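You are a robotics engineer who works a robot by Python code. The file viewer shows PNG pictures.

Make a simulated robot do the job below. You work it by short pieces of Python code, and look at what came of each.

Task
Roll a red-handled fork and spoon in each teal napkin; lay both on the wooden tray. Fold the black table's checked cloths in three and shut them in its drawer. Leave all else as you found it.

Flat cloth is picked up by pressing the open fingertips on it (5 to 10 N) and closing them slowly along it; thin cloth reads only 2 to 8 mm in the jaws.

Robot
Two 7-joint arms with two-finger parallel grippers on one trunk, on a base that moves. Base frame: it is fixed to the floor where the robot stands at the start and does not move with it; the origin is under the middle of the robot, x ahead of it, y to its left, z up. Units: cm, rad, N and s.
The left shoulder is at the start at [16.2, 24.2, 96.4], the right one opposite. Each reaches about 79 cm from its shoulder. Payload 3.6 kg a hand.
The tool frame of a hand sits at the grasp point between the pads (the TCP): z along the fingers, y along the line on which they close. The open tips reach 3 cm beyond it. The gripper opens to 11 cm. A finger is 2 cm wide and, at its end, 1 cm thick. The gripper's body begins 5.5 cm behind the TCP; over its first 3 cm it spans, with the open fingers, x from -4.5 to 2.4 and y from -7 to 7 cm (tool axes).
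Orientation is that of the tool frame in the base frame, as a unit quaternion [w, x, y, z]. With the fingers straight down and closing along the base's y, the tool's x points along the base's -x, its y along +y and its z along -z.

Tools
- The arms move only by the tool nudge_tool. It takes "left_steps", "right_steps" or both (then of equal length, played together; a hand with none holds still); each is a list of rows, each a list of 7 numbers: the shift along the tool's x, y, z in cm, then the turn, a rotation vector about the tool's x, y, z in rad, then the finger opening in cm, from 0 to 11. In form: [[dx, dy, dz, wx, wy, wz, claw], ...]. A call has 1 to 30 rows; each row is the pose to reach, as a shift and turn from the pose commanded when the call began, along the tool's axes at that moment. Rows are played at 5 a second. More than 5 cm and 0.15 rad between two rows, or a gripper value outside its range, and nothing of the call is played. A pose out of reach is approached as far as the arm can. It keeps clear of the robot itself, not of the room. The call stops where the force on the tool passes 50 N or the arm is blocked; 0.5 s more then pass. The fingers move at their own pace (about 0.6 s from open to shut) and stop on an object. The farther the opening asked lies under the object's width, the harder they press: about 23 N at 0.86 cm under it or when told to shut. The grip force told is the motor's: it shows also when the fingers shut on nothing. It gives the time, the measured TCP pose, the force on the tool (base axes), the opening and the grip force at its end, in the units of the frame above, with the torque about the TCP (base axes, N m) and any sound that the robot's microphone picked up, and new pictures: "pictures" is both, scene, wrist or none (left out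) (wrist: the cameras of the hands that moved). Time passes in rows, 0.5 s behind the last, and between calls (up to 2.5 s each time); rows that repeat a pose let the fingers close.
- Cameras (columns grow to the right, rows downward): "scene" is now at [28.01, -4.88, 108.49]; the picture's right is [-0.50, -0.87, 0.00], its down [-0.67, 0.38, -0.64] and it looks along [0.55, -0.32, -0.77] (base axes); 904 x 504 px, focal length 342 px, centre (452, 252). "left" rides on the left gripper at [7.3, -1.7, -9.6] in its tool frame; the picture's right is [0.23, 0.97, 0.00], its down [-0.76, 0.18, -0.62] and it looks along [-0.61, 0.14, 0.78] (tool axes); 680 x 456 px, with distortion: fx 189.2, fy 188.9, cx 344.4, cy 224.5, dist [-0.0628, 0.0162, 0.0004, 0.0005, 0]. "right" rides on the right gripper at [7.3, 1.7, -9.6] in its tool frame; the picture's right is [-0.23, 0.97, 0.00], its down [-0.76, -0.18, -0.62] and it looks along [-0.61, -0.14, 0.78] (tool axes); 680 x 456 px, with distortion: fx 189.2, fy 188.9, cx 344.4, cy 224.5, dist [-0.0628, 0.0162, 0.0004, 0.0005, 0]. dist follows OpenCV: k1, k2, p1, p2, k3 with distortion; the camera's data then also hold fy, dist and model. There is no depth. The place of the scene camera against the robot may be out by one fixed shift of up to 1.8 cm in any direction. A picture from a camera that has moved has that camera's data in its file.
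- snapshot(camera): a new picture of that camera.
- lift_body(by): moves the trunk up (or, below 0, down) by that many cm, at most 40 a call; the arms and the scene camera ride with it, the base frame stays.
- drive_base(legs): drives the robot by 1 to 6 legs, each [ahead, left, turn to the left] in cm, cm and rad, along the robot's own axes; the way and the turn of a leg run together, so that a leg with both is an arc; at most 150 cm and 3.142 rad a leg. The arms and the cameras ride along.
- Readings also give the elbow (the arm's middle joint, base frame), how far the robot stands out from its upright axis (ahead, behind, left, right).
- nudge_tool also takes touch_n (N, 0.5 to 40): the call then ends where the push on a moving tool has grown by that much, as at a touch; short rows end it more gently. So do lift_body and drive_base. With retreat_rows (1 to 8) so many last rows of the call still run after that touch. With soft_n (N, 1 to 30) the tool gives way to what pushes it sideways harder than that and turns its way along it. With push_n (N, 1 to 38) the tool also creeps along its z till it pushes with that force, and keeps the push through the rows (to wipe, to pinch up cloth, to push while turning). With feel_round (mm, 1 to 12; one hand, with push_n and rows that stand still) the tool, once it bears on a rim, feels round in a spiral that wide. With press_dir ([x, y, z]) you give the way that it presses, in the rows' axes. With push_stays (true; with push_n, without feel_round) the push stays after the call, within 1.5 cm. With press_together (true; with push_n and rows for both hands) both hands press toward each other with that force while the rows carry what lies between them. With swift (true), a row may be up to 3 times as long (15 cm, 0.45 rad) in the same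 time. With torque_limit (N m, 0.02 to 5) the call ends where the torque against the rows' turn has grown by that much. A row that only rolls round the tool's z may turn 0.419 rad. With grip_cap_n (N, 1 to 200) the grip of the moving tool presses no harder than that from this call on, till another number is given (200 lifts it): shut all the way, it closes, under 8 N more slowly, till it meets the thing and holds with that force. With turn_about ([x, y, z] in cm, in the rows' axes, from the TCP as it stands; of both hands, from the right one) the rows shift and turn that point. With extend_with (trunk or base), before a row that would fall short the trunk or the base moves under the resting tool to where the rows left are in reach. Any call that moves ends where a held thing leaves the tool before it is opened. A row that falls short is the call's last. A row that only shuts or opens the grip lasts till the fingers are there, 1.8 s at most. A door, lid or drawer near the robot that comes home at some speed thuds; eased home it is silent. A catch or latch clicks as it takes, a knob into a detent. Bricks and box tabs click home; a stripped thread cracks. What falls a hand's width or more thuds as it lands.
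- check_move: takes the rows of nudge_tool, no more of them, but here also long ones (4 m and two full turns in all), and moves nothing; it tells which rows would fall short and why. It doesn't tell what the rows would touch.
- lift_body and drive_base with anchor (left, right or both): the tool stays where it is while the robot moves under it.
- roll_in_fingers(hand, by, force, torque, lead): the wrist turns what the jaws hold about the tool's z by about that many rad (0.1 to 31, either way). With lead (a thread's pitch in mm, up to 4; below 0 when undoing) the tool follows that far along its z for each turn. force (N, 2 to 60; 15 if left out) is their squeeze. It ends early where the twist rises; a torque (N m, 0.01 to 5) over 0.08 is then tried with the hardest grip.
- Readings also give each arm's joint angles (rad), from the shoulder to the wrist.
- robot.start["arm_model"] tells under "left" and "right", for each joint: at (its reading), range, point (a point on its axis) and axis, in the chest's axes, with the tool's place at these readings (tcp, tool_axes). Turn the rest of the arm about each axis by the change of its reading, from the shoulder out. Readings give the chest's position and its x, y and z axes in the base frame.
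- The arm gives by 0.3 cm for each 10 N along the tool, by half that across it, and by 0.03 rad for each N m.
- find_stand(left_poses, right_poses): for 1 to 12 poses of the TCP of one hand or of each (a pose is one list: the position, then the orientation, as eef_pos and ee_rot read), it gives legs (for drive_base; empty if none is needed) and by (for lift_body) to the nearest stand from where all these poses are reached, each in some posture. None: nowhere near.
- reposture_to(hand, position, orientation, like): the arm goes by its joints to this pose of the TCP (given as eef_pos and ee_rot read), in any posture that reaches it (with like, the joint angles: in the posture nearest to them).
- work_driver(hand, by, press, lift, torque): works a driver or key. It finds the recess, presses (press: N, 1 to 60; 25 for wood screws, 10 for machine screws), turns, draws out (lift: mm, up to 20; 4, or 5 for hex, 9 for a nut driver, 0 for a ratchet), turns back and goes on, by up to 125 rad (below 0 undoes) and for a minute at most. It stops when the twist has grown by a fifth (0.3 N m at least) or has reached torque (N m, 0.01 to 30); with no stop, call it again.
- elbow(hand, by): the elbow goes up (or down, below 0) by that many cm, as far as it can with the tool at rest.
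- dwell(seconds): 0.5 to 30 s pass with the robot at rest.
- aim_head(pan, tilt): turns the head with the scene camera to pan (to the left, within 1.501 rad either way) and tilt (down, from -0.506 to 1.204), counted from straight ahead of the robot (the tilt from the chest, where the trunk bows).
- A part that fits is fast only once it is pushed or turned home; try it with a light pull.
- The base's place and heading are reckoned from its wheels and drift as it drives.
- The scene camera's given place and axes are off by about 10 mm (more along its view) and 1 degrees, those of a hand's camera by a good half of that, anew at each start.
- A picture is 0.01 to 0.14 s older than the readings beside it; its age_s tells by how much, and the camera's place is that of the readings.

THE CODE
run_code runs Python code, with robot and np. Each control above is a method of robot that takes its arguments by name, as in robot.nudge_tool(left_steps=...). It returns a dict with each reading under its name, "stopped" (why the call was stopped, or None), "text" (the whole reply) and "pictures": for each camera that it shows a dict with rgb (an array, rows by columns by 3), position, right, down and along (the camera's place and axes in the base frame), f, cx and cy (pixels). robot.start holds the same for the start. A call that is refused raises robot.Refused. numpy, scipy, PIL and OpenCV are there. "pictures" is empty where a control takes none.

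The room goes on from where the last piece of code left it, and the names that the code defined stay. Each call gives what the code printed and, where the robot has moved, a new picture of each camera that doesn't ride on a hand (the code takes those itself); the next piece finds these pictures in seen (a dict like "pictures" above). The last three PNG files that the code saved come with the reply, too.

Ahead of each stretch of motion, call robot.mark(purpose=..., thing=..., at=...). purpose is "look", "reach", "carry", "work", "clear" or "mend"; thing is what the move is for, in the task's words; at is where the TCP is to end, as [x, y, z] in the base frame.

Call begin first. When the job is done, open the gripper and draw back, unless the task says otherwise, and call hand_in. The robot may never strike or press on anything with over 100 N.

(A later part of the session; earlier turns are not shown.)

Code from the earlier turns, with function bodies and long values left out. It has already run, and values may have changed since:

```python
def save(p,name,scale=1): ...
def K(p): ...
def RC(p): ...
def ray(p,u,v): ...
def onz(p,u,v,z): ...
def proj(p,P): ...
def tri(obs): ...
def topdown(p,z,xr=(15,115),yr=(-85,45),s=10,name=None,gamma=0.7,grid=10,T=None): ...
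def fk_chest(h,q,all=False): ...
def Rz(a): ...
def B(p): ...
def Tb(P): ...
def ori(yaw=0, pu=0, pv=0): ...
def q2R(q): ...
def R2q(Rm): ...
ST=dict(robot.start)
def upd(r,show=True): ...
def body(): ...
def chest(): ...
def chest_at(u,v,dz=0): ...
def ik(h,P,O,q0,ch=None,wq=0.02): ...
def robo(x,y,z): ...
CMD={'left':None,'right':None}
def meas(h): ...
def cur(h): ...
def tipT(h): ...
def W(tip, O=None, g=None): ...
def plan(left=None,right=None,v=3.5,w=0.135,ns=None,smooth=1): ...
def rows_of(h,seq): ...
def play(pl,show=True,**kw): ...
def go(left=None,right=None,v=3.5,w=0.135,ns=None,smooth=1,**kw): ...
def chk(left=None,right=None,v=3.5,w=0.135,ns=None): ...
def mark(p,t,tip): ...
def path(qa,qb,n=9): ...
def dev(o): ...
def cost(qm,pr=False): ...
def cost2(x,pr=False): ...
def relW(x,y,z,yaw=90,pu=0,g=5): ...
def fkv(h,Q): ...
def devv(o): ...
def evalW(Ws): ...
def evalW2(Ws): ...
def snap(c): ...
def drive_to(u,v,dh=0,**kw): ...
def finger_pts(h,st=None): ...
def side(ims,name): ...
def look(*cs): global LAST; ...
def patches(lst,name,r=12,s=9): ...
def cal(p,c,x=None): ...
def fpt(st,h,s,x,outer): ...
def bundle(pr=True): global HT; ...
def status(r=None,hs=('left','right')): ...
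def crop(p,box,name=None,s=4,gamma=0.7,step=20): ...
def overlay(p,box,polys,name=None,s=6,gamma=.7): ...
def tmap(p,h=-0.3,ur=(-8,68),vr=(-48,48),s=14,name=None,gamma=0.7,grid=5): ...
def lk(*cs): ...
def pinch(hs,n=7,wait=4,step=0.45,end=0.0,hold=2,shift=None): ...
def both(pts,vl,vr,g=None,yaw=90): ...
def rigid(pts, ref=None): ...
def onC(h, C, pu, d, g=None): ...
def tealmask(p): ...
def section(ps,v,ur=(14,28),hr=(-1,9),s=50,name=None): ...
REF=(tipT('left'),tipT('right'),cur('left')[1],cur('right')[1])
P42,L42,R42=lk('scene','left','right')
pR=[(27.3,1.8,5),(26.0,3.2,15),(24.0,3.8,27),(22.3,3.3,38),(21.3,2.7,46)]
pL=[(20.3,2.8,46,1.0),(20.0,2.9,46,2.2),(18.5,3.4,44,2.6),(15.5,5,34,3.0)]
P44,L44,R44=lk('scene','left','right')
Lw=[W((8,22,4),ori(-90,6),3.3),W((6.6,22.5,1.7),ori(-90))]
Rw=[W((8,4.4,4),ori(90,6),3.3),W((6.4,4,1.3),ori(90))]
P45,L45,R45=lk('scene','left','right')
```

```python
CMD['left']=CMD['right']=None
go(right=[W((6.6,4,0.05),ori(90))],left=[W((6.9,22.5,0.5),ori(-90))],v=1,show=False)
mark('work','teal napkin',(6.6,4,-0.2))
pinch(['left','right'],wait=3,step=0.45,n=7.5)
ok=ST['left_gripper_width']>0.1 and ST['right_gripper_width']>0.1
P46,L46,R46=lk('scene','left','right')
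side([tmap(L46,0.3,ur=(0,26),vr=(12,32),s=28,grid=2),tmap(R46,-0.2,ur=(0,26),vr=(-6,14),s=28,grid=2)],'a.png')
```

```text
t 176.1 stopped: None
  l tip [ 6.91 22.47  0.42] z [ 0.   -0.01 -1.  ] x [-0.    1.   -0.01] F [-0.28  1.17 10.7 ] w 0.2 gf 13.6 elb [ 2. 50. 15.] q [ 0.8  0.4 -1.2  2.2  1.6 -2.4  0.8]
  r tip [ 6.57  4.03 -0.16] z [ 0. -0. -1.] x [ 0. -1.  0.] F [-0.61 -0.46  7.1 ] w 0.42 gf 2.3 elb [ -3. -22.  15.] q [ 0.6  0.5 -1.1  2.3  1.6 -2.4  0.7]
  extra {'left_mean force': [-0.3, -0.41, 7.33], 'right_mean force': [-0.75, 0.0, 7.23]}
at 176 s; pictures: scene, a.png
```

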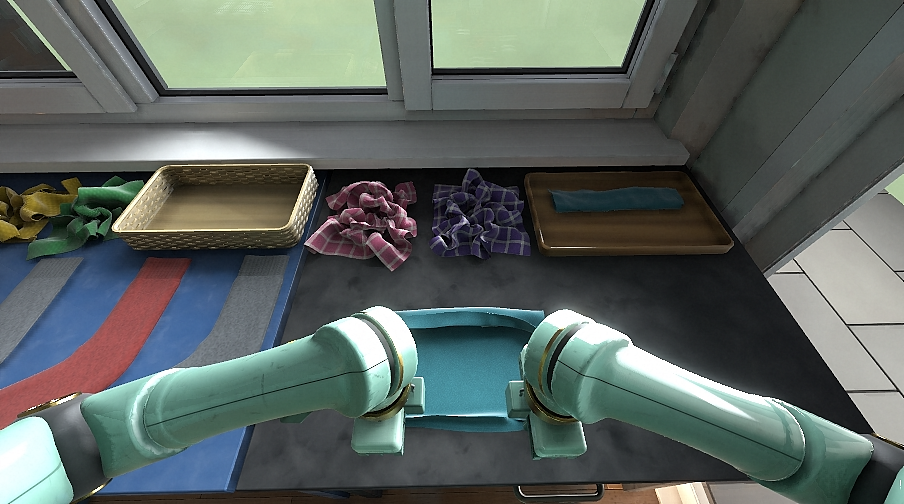

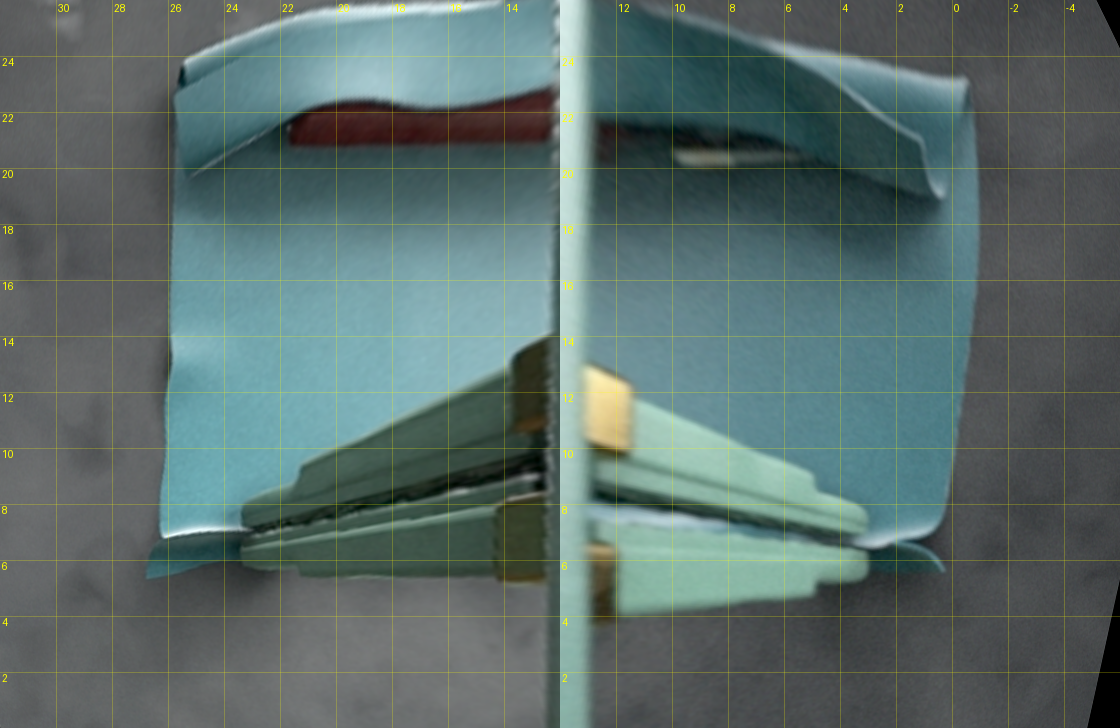

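```python
CMD['left']=CMD['right']=None
pts=[(7.6,1.8),(10.3,4.8),(14.5,7.5),(19.8,8.7),(24.5,7.3),(28.3,4.3),(30.2,1.9)]
Lw=[W((u+.35,22.5,h+.5),ori(-90),0) for u,h in pts]; Rw=[W((u-.4*(u-6)/24,4.05,h),ori(90),0) for u,h in pts]
mark('work','teal napkin',(29.8,4,1.9))
go(left=Lw,right=Rw,v=2.0)
P47,L47,R47=lk('scene','left','right')
side([crop(L47,(140,0,540,300),None,2),crop(R47,(140,0,540,300),None,2)],'b.png')
crop(P47,(360,250,570,370),'a.png',7)
```

```text
t 180.4 stopped: None
  l tip [30.5  22.63  1.99] z [-0.    0.01 -1.  ] x [0.   1.   0.01] F [ 0.17 -0.27  0.1 ] w 0.2 gf 14.0 elb [10. 42. 21.] q [ 1.1  0.2 -0.9  1.3  1.5 -2.2  0. ]
  r tip [29.83  4.01  1.68] z [ 0.    0.01 -1.  ] x [ 0.   -1.   -0.01] F [-0.02  0.1   0.5 ] w 0.17 gf 23.4 elb [  7. -14.  19.] q [ 1.   0.2 -0.8  1.4  1.5 -2.3 -0. ]
at 180 s; pictures: scene, b.png, a.png
```

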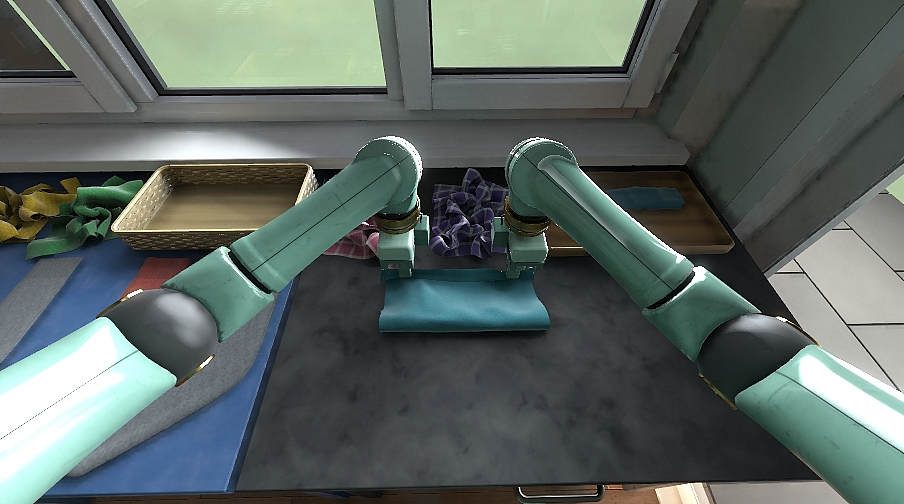

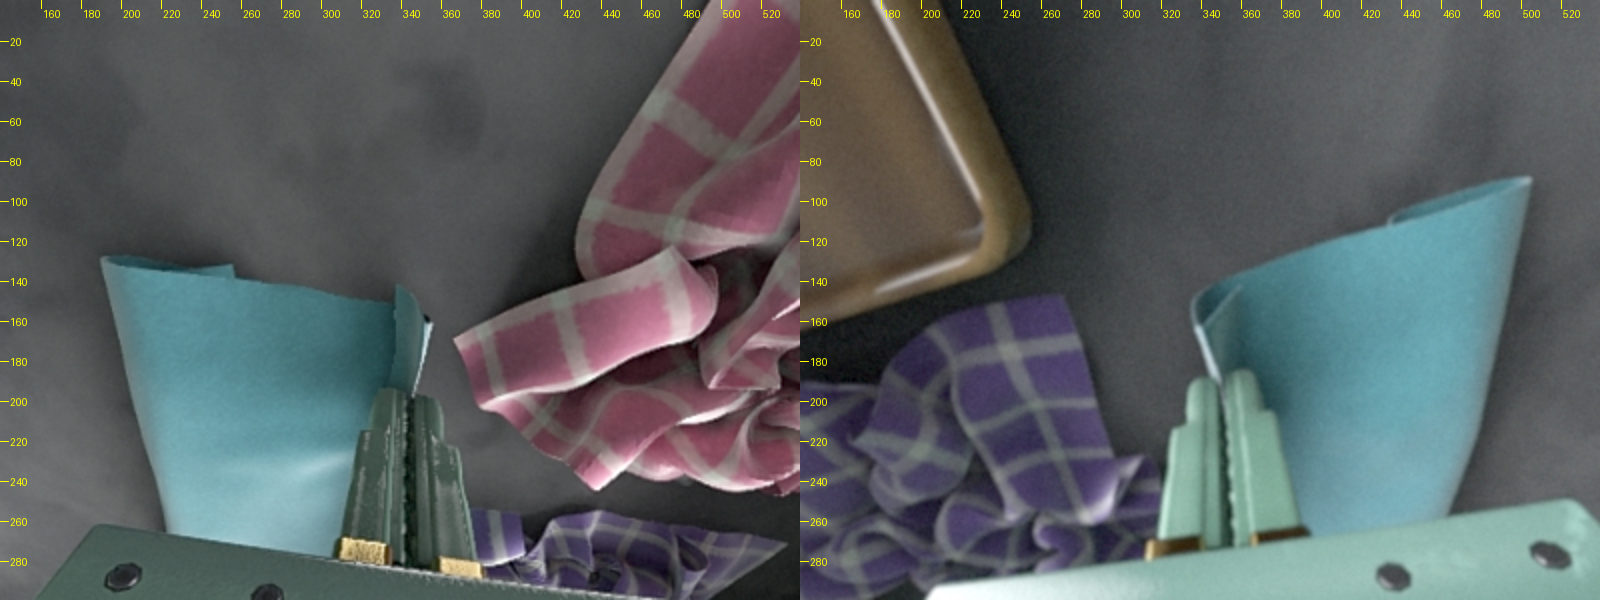

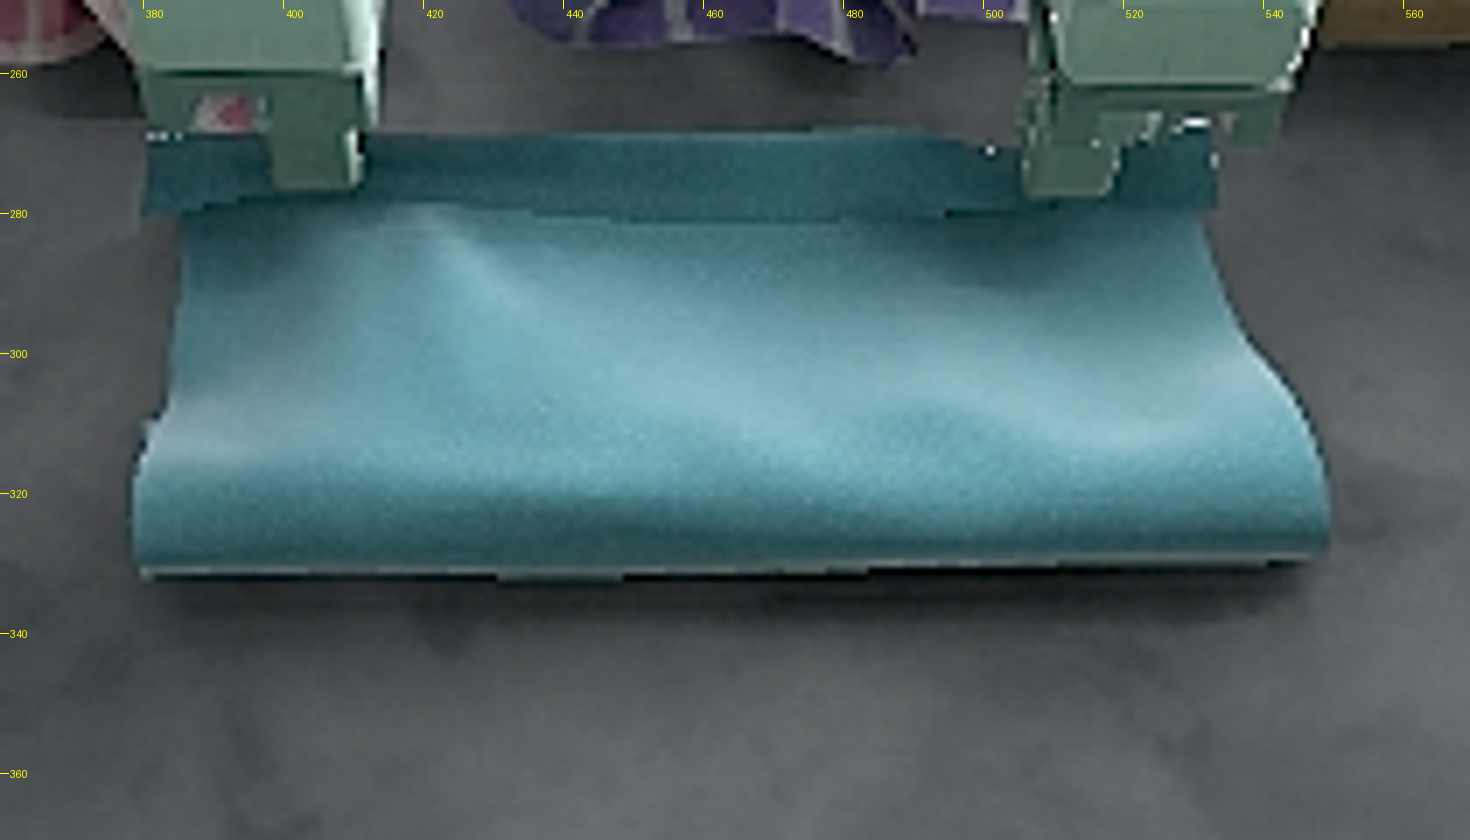

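```python
mark('clear','teal napkin',(22,7.5,4.5))
CMD['left']=CMD['right']=None
go(left=[W((31.5,22.6,1.7)),W((31.7,22.6,1.7),None,1.4),W((31.7,22.4,3),None,2.6),W((30,21.5,6),None,3.2),W((22.5,19,5.5),ori(-90),7)],
   right=[W((30.8,4,1.3)),W((31,4,1.3),None,1.4),W((31,4.2,2.6),None,2.6),W((29.5,5,5.6),None,3.2),W((22.5,7,5.2),ori(90),7)],v=[.7,1,1,2,2.5],ns=[0,2,1,0,0])
P48,L48,R48=lk('scene','left','right')
side([tmap(L48,1.2,ur=(14,36),vr=(10,32),s=28,grid=2),tmap(R48,0.8,ur=(14,36),vr=(-6,16),s=28,grid=2)],'a.png')
crop(P48,(360,250,570,370),'b.png',6)
```

```text
t 183.3 stopped: None
  l tip [22.51 18.96  5.56] z [ 0.  0. -1.] x [0. 1. 0.] F [ 0.22 -0.05 -0.2 ] w 7.0 gf 0.1 elb [ 9. 44. 21.] q [ 1.1  0.2 -1.1  1.7  1.8 -2.4  0.5]
  r tip [22.46  7.    5.09] z [ 0. -0. -1.] x [-0. -1.  0.] F [0.37 0.19 0.  ] w 6.95 gf 0.1 elb [  7. -16.  19.] q [ 1.   0.3 -1.   1.8  1.8 -2.5  0.4]
at 183 s; pictures: scene, a.png, b.png
```

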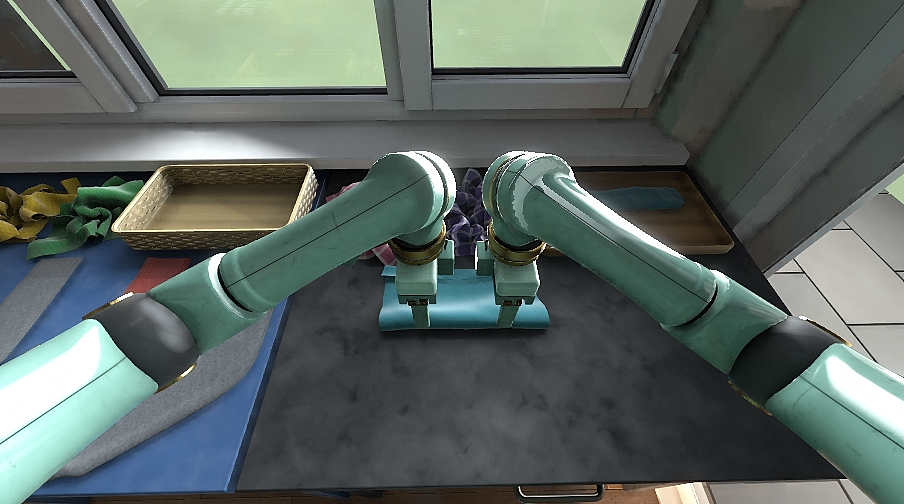

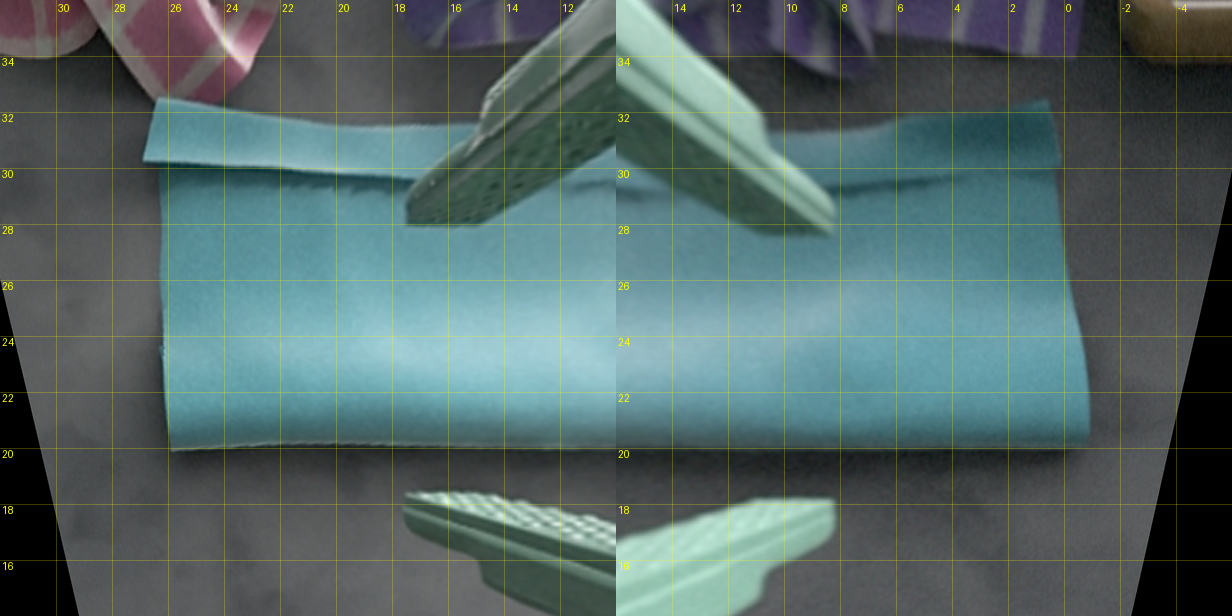

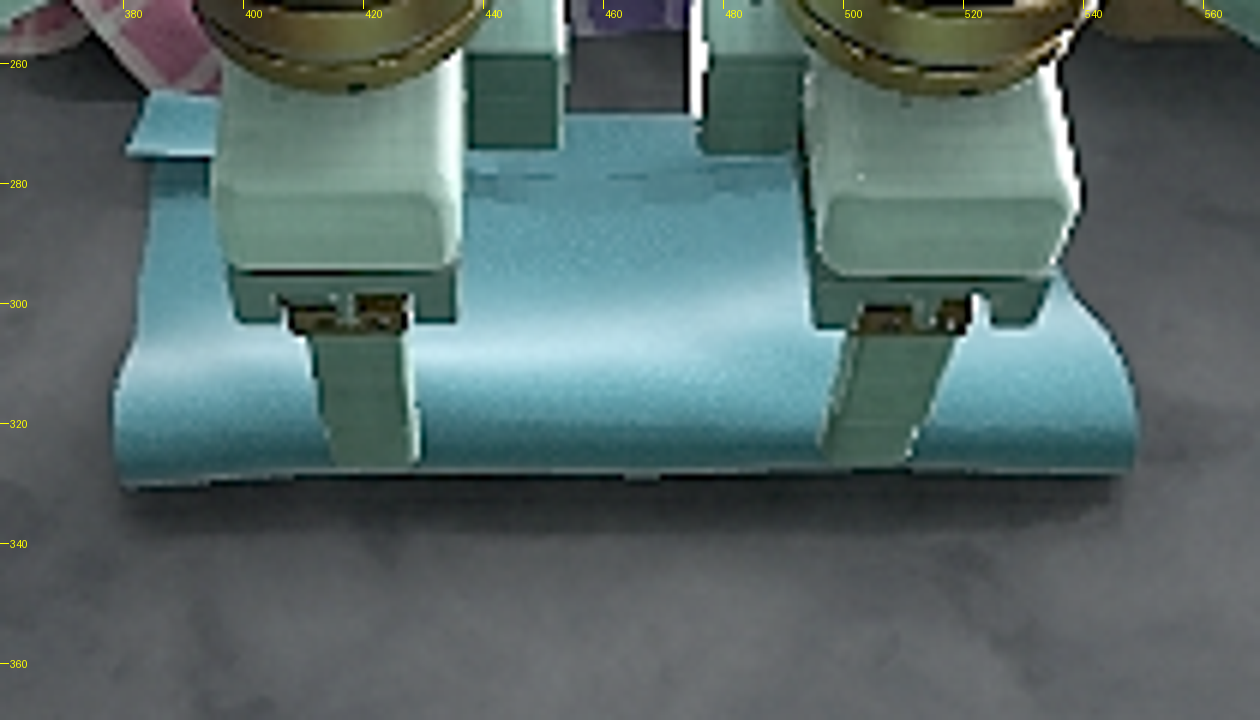

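```python
CMD['left']=CMD['right']=None
mark('reach','teal napkin',(22,6.8,0.2))
go(left=[W((22.1,18.5,0.7),ori(-90),6.4)],right=[W((22.1,6.8,0.15),ori(90),6.4)],v=1.3,show=False)
go(left=[W(None,None,1.0),W(None,None,0)],right=[W(None,None,1.0),W(None,None,0)],ns=[5,3],grip_cap_n=12)
L49,R49=lk('left','right')
if ST['left_gripper_width']>1.7 and ST['right_gripper_width']>1.7:
    CMD['left']=CMD['right']=None
    REF=(tipT('left'),tipT('right'),cur('left')[1],cur('right')[1])
    mark('work','teal napkin',(25.5,6.8,0.5))
    go(**rigid([(21.6,12.7,4,0,0),(17.5,12.7,8.8,0,0),(11,12.7,9.5,0,0)],REF),v=2.2)
P50,L50,R50=lk('scene','left','right')
side([crop(p,(220,60,480,290),None,1.8) for p in(L49,L50,R49,R50)],'b.png')
```

```text
t 192.7 stopped: None
  l tip [22.12 18.45  0.7 ] z [-0.01 -0.01 -1.  ] x [-0.    1.   -0.01] F [-1.33 -0.01  0.3 ] w 1.95 gf 11.0 elb [ 7. 43. 18.] q [ 0.9  0.2 -1.   1.6  1.6 -2.3  0.3]
  r tip [22.14  6.73  0.2 ] z [ 0. -0. -1.] x [-0. -1.  0.] F [ 1.96 -0.04  1.3 ] w 2.9 gf 10.7 elb [  4. -15.  16.] q [ 0.9  0.3 -0.9  1.7  1.6 -2.4  0.3]
  extra {'left_mean force': [0.03, -0.51, 0.11], 'right_mean force': [0.46, 0.01, 0.34]}
t 194.8 stopped: None
  l tip [10.94 18.55 10.16] z [-0.01 -0.   -1.  ] x [-0.  1. -0.] F [-2.01  0.24 -0.2 ] w 1.95 gf 11.2 elb [11. 46. 24.] q [ 1.2  0.3 -1.3  2.1  2.1 -2.4  1. ]
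  r tip [11.08  6.81  9.74] z [ 0. -0. -1.] x [-0. -1.  0.] F [ 2.54 -0.31 -0.2 ] w 2.88 gf 11.3 elb [  9. -21.  24.] q [ 1.2  0.5 -1.2  2.2  2.1 -2.4  0.9]
at 195 s; pictures: scene, b.png
```

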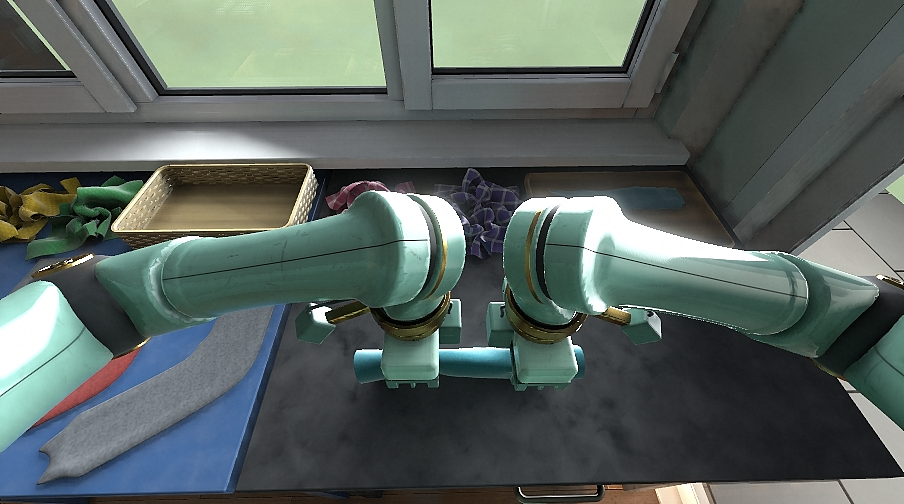

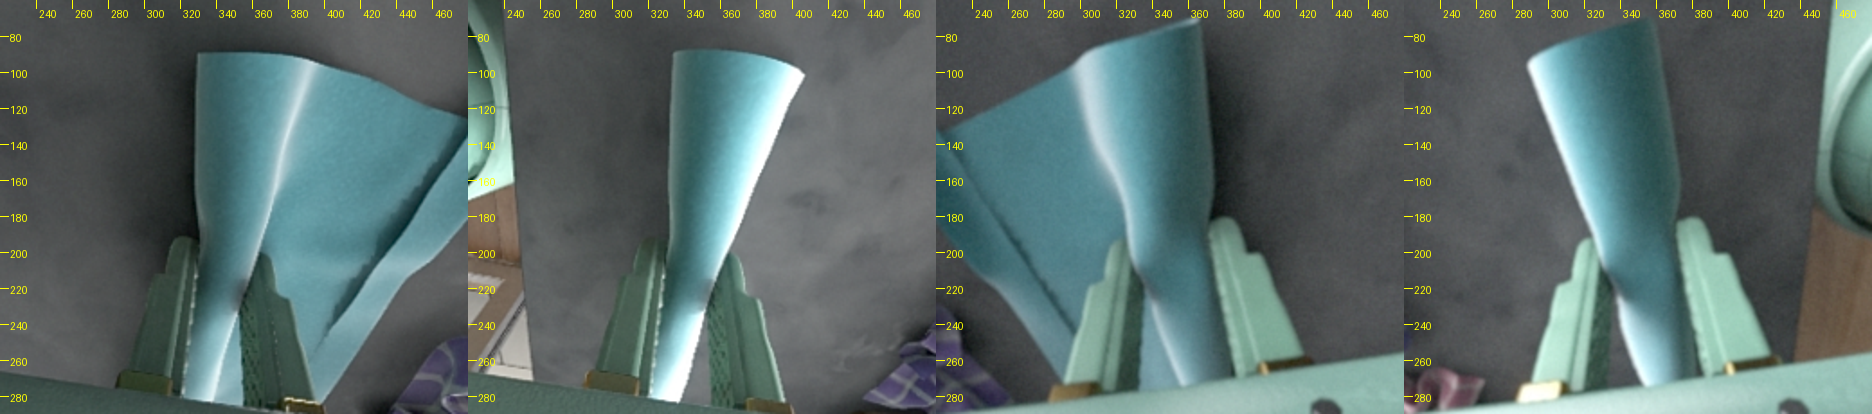

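```python
go(**rigid([(13,12.7,8,0,0),(17.5,12.7,4.6,0,0),(22,12.7,1.7,0,0),(24.5,12.7,0.7,0,0),(27,12.7,0.35,0,0)],REF),v=1.6)
P51,L51,R51=lk('scene','left','right')
side([crop(p,(200,40,500,290),None,2.6) for p in(L51,R51)],'b.png')
crop(P51,(360,255,570,365),'a.png',7)
```

```text
t 199.5 stopped: None
  l tip [27.02 18.54  1.05] z [-0.01 -0.   -1.  ] x [-0.01  1.   -0.  ] F [0.58 0.14 0.2 ] w 1.98 gf 11.7 elb [ 9. 41. 19.] q [ 1.   0.1 -1.   1.4  1.5 -2.2  0.2]
  r tip [27.05  6.89  0.63] z [ 0. -0. -1.] x [ 0.01 -1.    0.  ] F [-0.8  -0.09  0.3 ] w 2.88 gf 11.7 elb [  7. -14.  19.] q [ 1.   0.2 -0.9  1.5  1.5 -2.2  0.1]
at 199 s; pictures: scene, b.png, a.png
```

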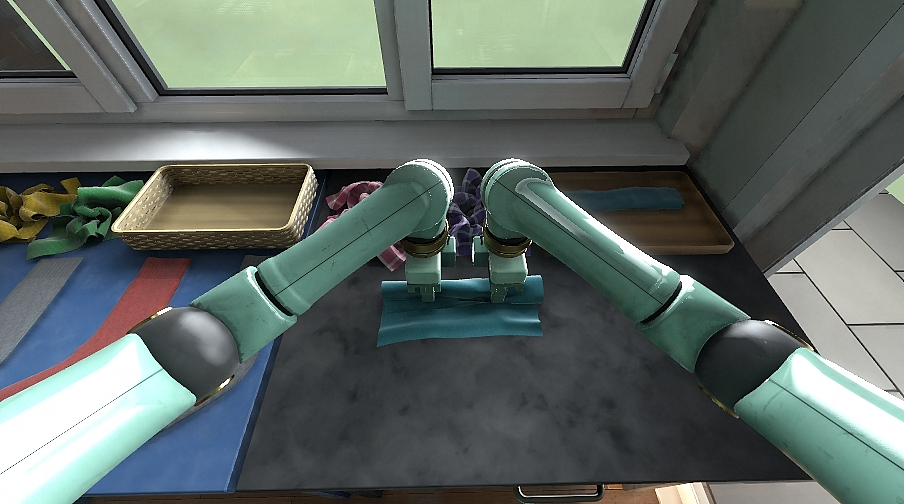

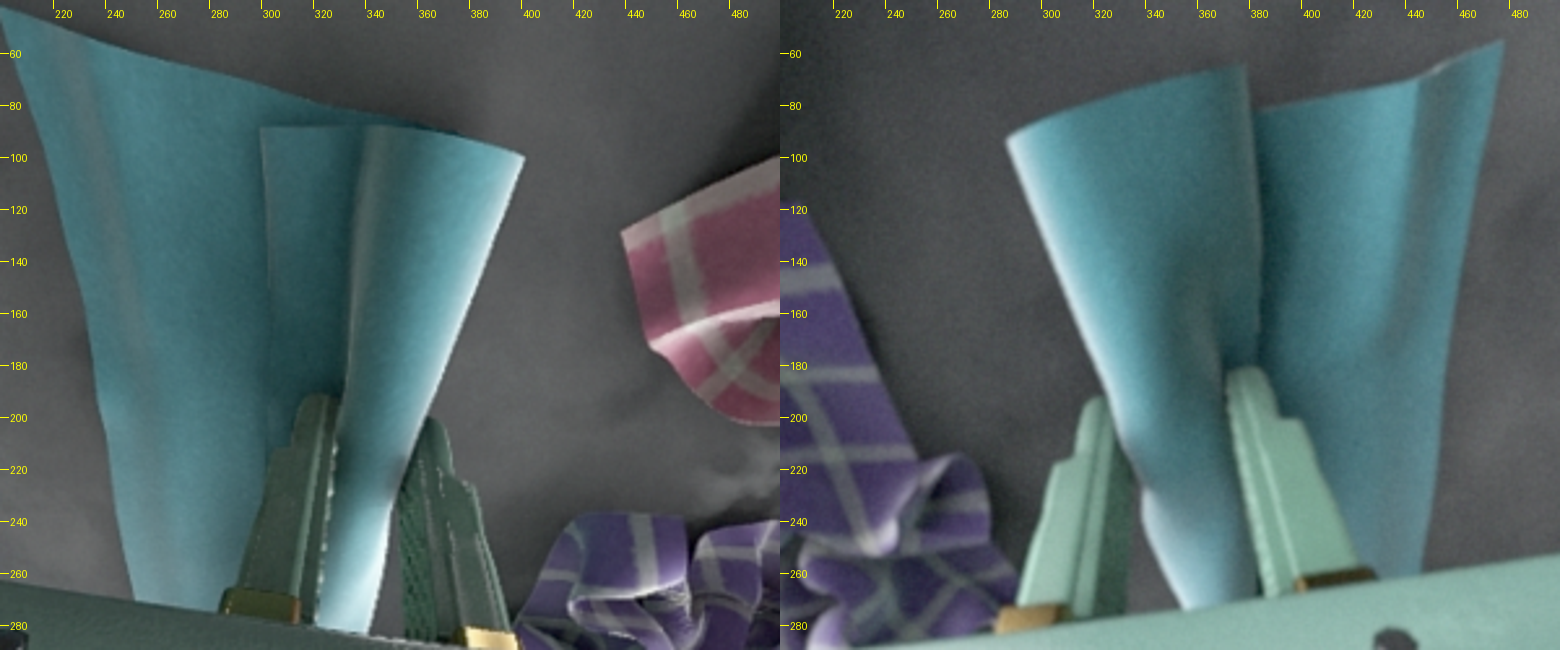

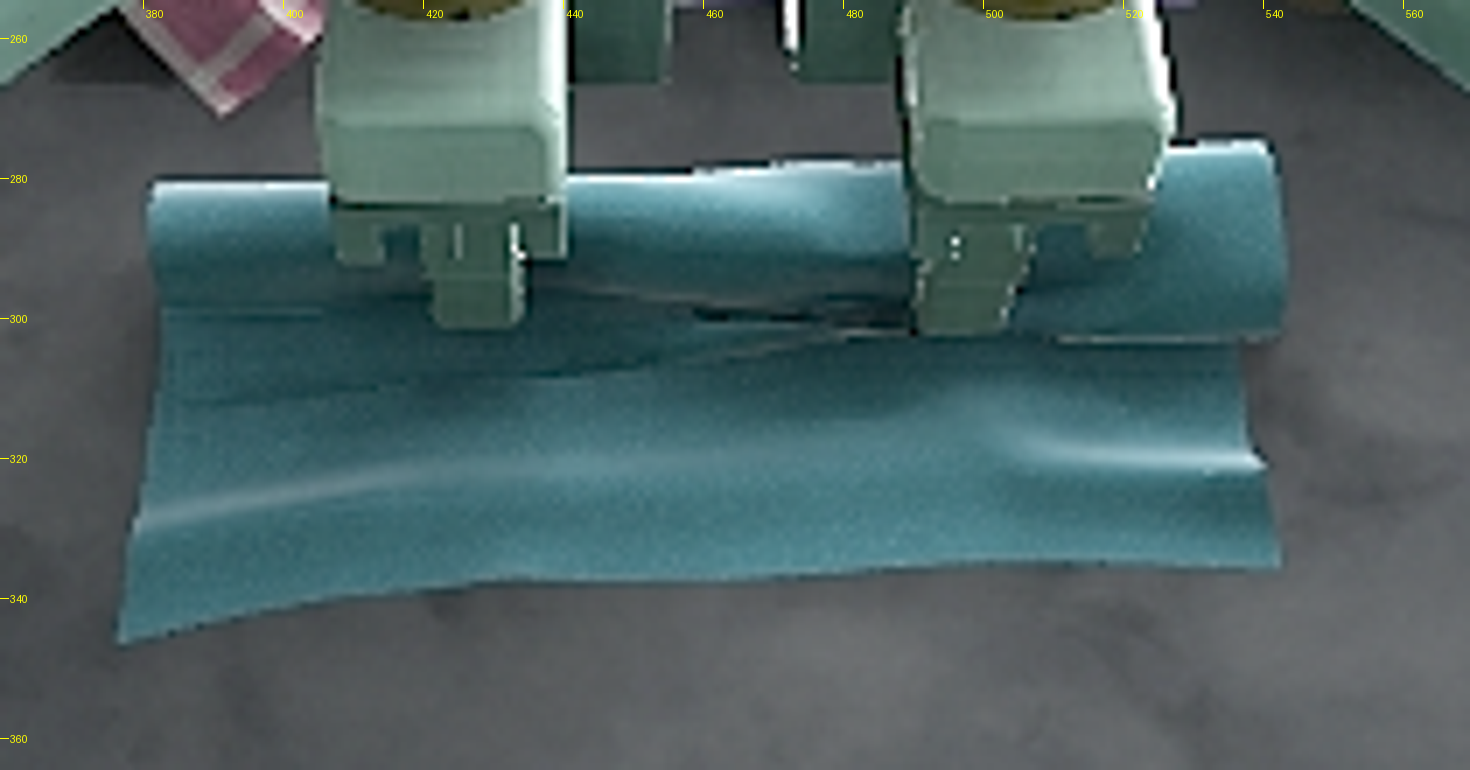

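```python
CMD['left']=CMD['right']=None
CL=np.array([27.02,18.54,1.5]); CR=np.array([27.05,6.89,1.08]); CL2=np.array([23.8,18.5,3.75]); CR2=np.array([23.8,7.4,3.25])
Lw=[None,None,onC('left',(CL+CL2)/2+[0.3,0,0.2],30,0.45),onC('left',CL2,58,0.45),None]
Rw=[onC('right',CR,0,0.3,5),onC('right',CR,0,-3.6,5.2),onC('right',(CR+CR2)/2+[0.3,0,0.2],-17,-3.6,5.2),onC('right',CR2,-32,-2.8,5.2),onC('right',CR2,-32,1.0,5.0)]
chk(left=Lw,right=Rw)
mark('work','teal napkin',CR2)
go(left=Lw,right=Rw,v=[1,2,2,2,1.3],ns=[2,0,0,0,0],w=.13)
P52,L52,R52=lk('scene','left','right')
side([crop(p,(200,40,500,290),None,2.6) for p in(L52,R52)],'b.png')
crop(P52,(360,255,570,365),'a.png',7)
```

```text
13 rows: every row is in reach
t 203.1 stopped: None
  l tip [24.16 18.54  3.55] z [ 0.85 -0.   -0.53] x [ 0.  1. -0.] F [ 0.31 -0.44 -0.3 ] w 1.95 gf 11.6 elb [ 2. 47. 14.] q [ 0.8  0.3 -1.4  2.   0.2 -1.9  0.5]
  r tip [23.25  7.41  2.34] z [-0.53  0.   -0.85] x [-0.01 -1.   -0.  ] F [-0.46  0.2   0.2 ] w 5.1 gf 0.0 elb [ 12. -10.  25.] q [ 1.2  0.1 -1.2  1.   2.3 -2.5  0.2]
at 203 s; pictures: scene, b.png, a.png
```

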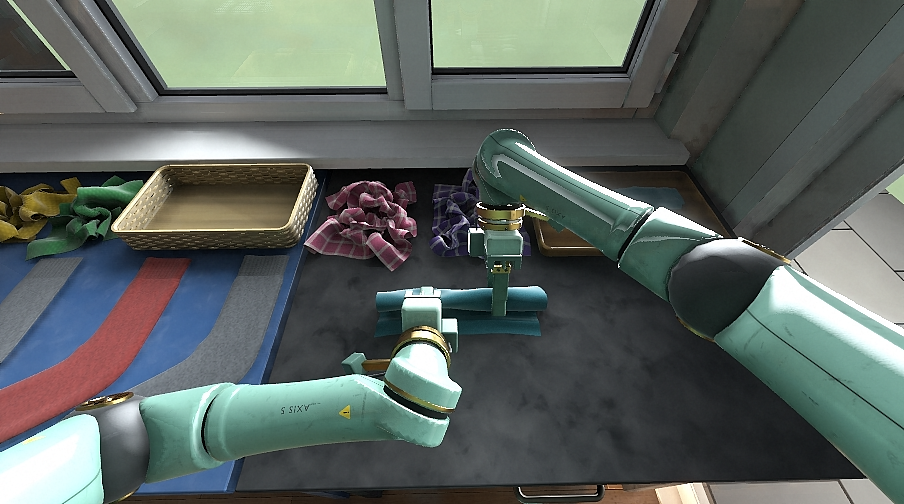

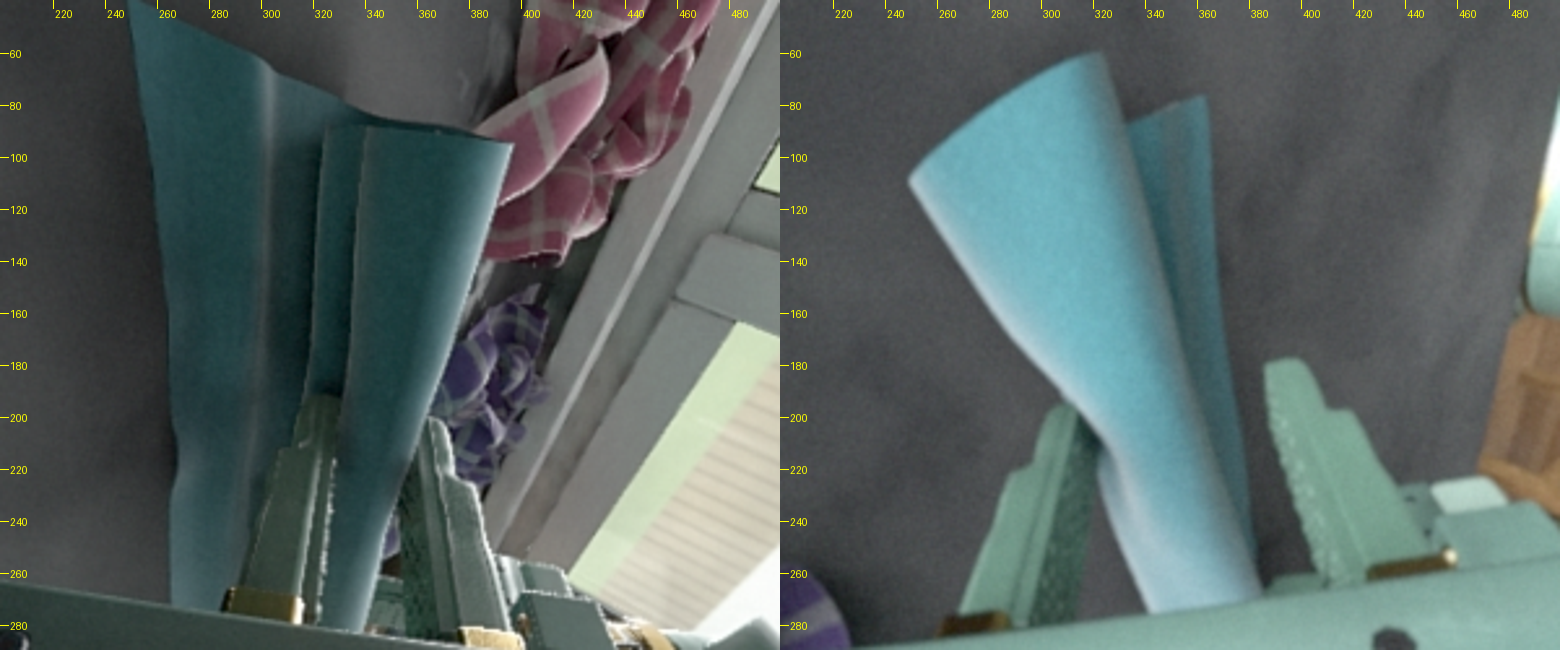

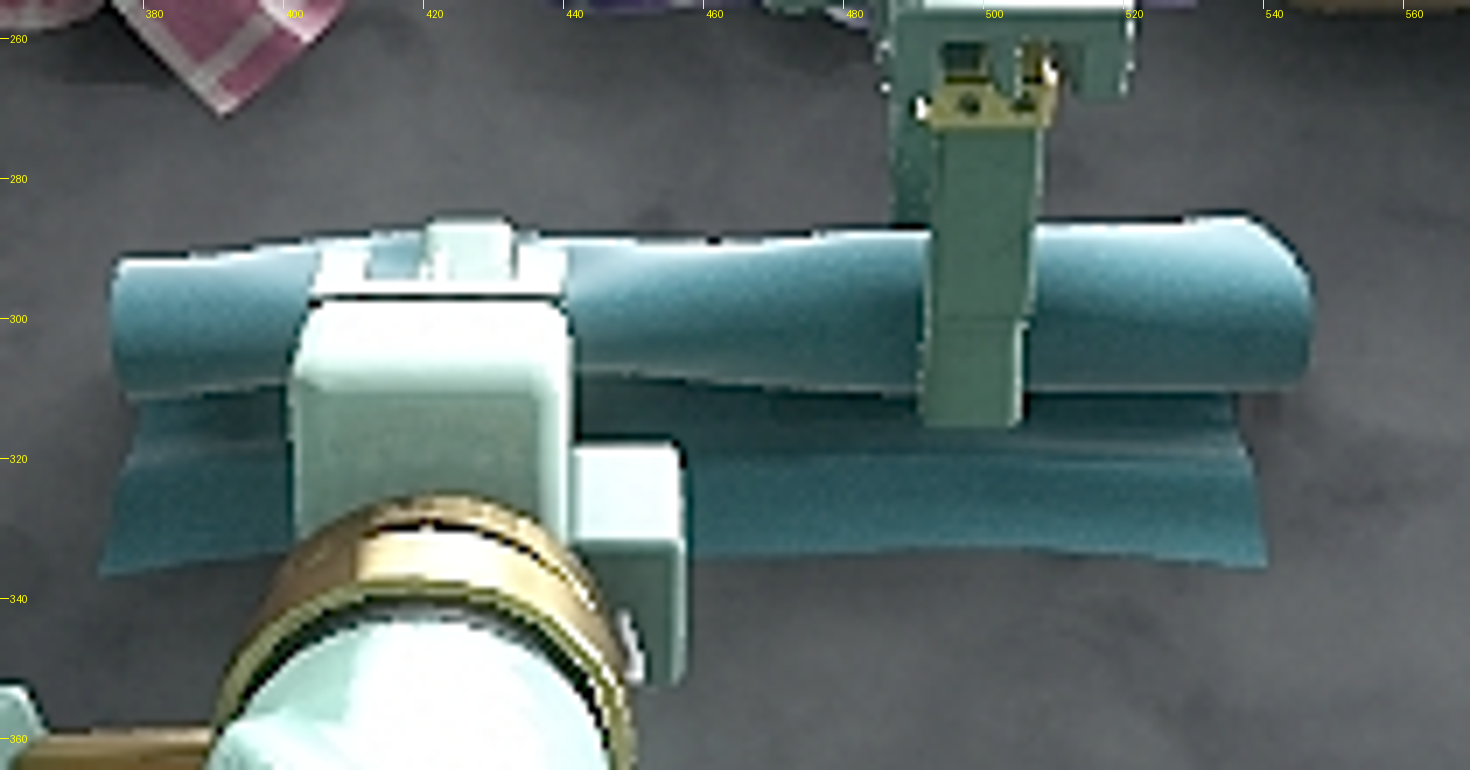

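```python
go(right=[W(None,None,1.5),W(None,None,0)],ns=[3,2],grip_cap_n=16)
if 0.7<ST['right_gripper_width']<2.2:
    Rw=[None,None,onC('right',CR2+[-.8,0,0],13,1.0),onC('right',CR2+[-1.8,0,-.1],58,1.0)]
    Lw=[onC('left',CL2,58,0.45,3.6),onC('left',CL2,54,-2.8,4.2),W((20,22,7),ori(-90,25),4.2),W((20,28,8),ori(-90,5),4.2)]
    go(left=Lw,right=Rw,v=[1,1.6,2,2],ns=[2,0,0,0],w=.14)
P53,L53,R53=lk('scene','left','right')
side([crop(p,(200,20,500,290),None,2.6) for p in(L53,R53)],'b.png')
crop(P53,(360,265,570,375),'a.png',7)
```

```text
t 205.6 stopped: None
  l tip [24.15 18.54  3.54] z [ 0.85 -0.   -0.53] x [ 0.  1. -0.] F [-0.07  0.29  0.  ] w 1.98 gf 11.8 elb [ 2. 47. 14.] q [ 0.8  0.3 -1.4  2.   0.2 -1.9  0.5]
  r tip [23.28  7.38  2.31] z [-0.53  0.   -0.85] x [-0.01 -1.   -0.  ] F [ 0.34 -0.12  0.3 ] w 1.38 gf 13.2 elb [ 12. -10.  25.] q [ 1.2  0.1 -1.2  1.   2.3 -2.4  0.2]
  extra {'left_mean force': [-0.13, -0.1, -0.03], 'right_mean force': [-0.05, 0.19, 0.37]}
t 209.6 stopped: None
  l tip [19.95 28.08  7.94] z [ 0.09 -0.   -1.  ] x [-0.  1. -0.] F [ 0.34 -0.12  0.5 ] w 4.3 gf 0.2 elb [ 5. 51. 18.] q [ 0.9  0.4 -0.8  2.   2.  -2.7  0.7]
  r tip [22.83  7.39  2.53] z [ 0.85 -0.01 -0.53] x [-0.01 -1.    0.  ] F [ 0.81  0.91 -1.1 ] w 1.35 gf 12.4 elb [  0. -21.  16.] q [ 0.8  0.5 -1.5  2.1  0.2 -1.8  0.5]
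at 210 s; pictures: scene, b.png, a.png
```

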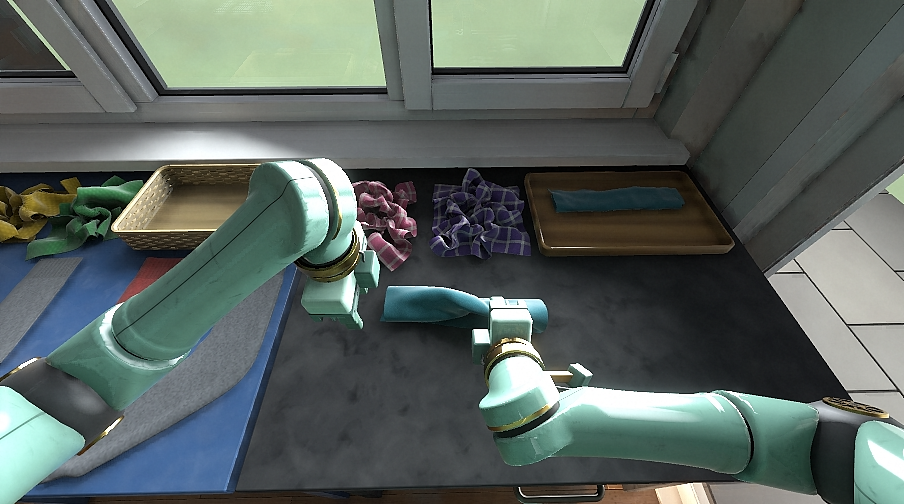

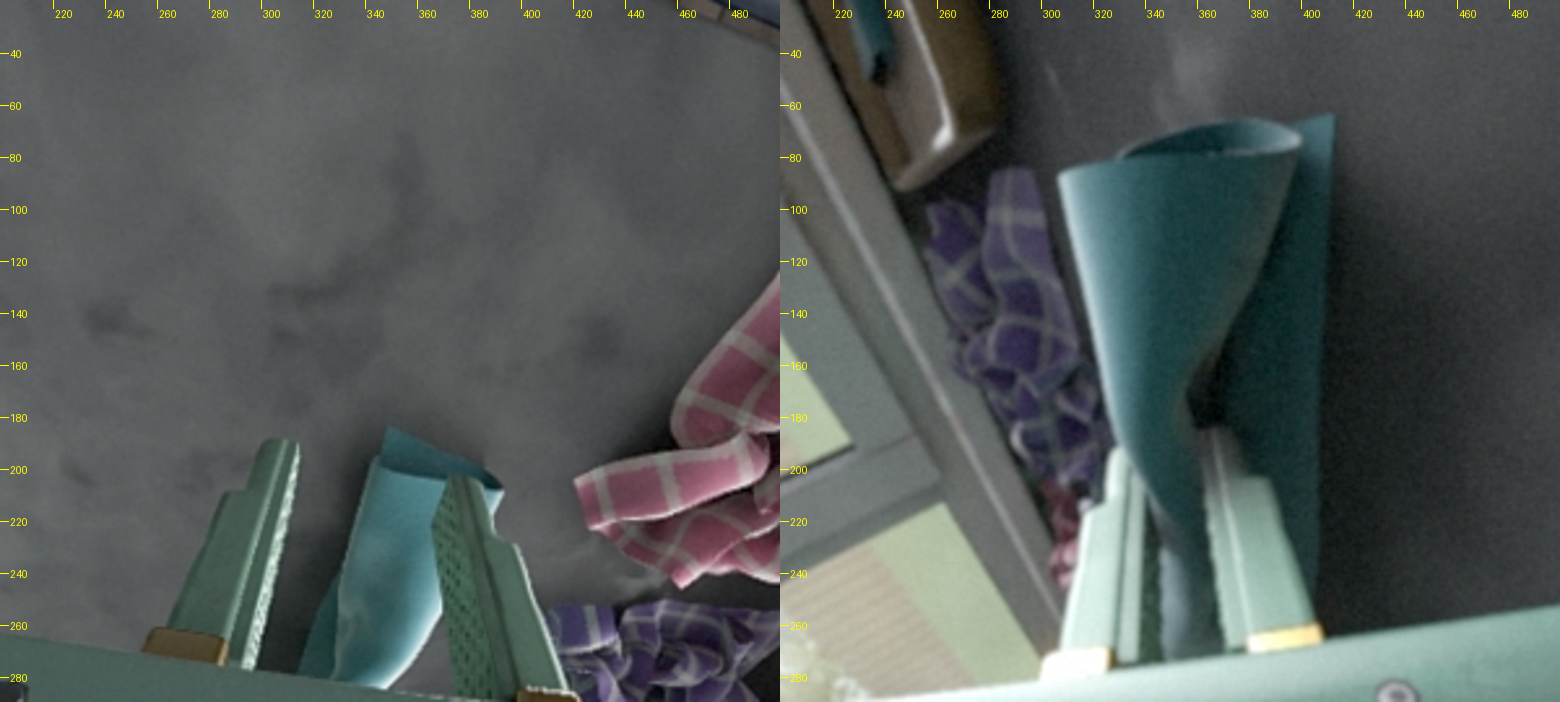

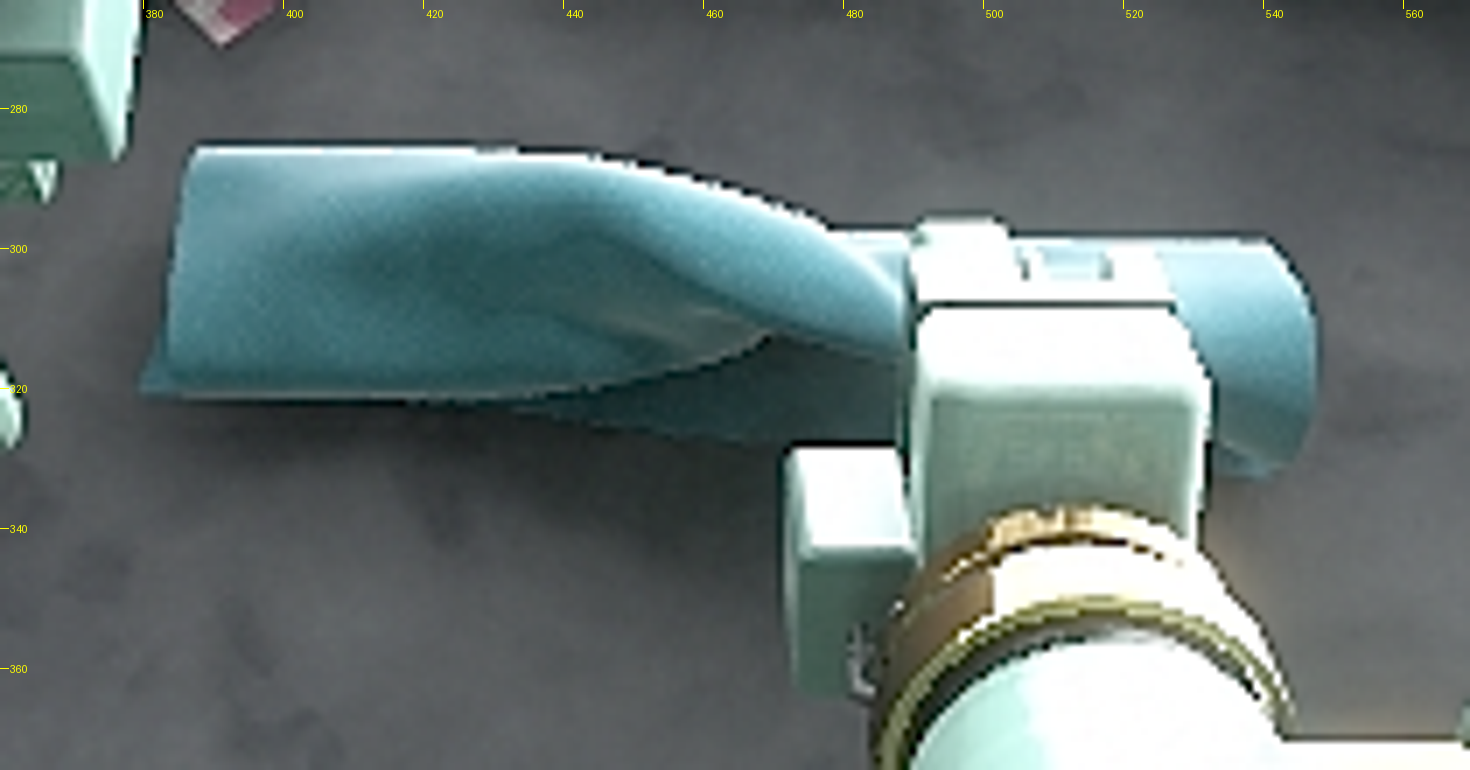

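```python
mark('clear','teal napkin',(23,14,6))
Rw=[W((22.8,7.4,1.85),ori(90,58),0),W((22.7,7.4,1.9),None,2.4),W((19.7,7.4,3.0),ori(90,55),3),W((19.5,8.5,6.5),ori(90,25),5),W((23,13,6.5),ori(90,0),7.5)]
Lw=[None,None,None,W((18,34,9),ori(-90,5),4.2),W((17,38,9),ori(-90,5),4.2)]
go(left=Lw,right=Rw,v=[0.5,1,1.5,3,3],ns=[0,2,0,0,0])
P54,L54,R54=lk('scene','left','right')
side([crop(p,(200,20,500,290),None,2.6) for p in(L54,R54)],'b.png')
crop(P54,(360,265,570,375),'a.png',7)
tmap(R54,1,ur=(14,32),vr=(-4,28),s=30,grid=2,name='c.png')
```

```text
t 213.3 stopped: None
  l tip [16.95 38.06  8.94] z [ 0.09  0.   -1.  ] x [0. 1. 0.] F [ 0.22 -0.05  0.5 ] w 4.3 gf 0.0 elb [-0. 61. 22.] q [ 0.8  0.8 -0.8  2.2  1.9 -2.4  0.4]
  r tip [22.99 13.02  6.47] z [-0.01 -0.   -1.  ] x [-0. -1.  0.] F [0.07 0.12 0.1 ] w 7.53 gf 0.1 elb [ 10. -11.  21.] q [ 1.1  0.2 -1.1  1.6  1.8 -2.4  0.5]
at 213 s; pictures: scene, b.png, a.png, c.png
```

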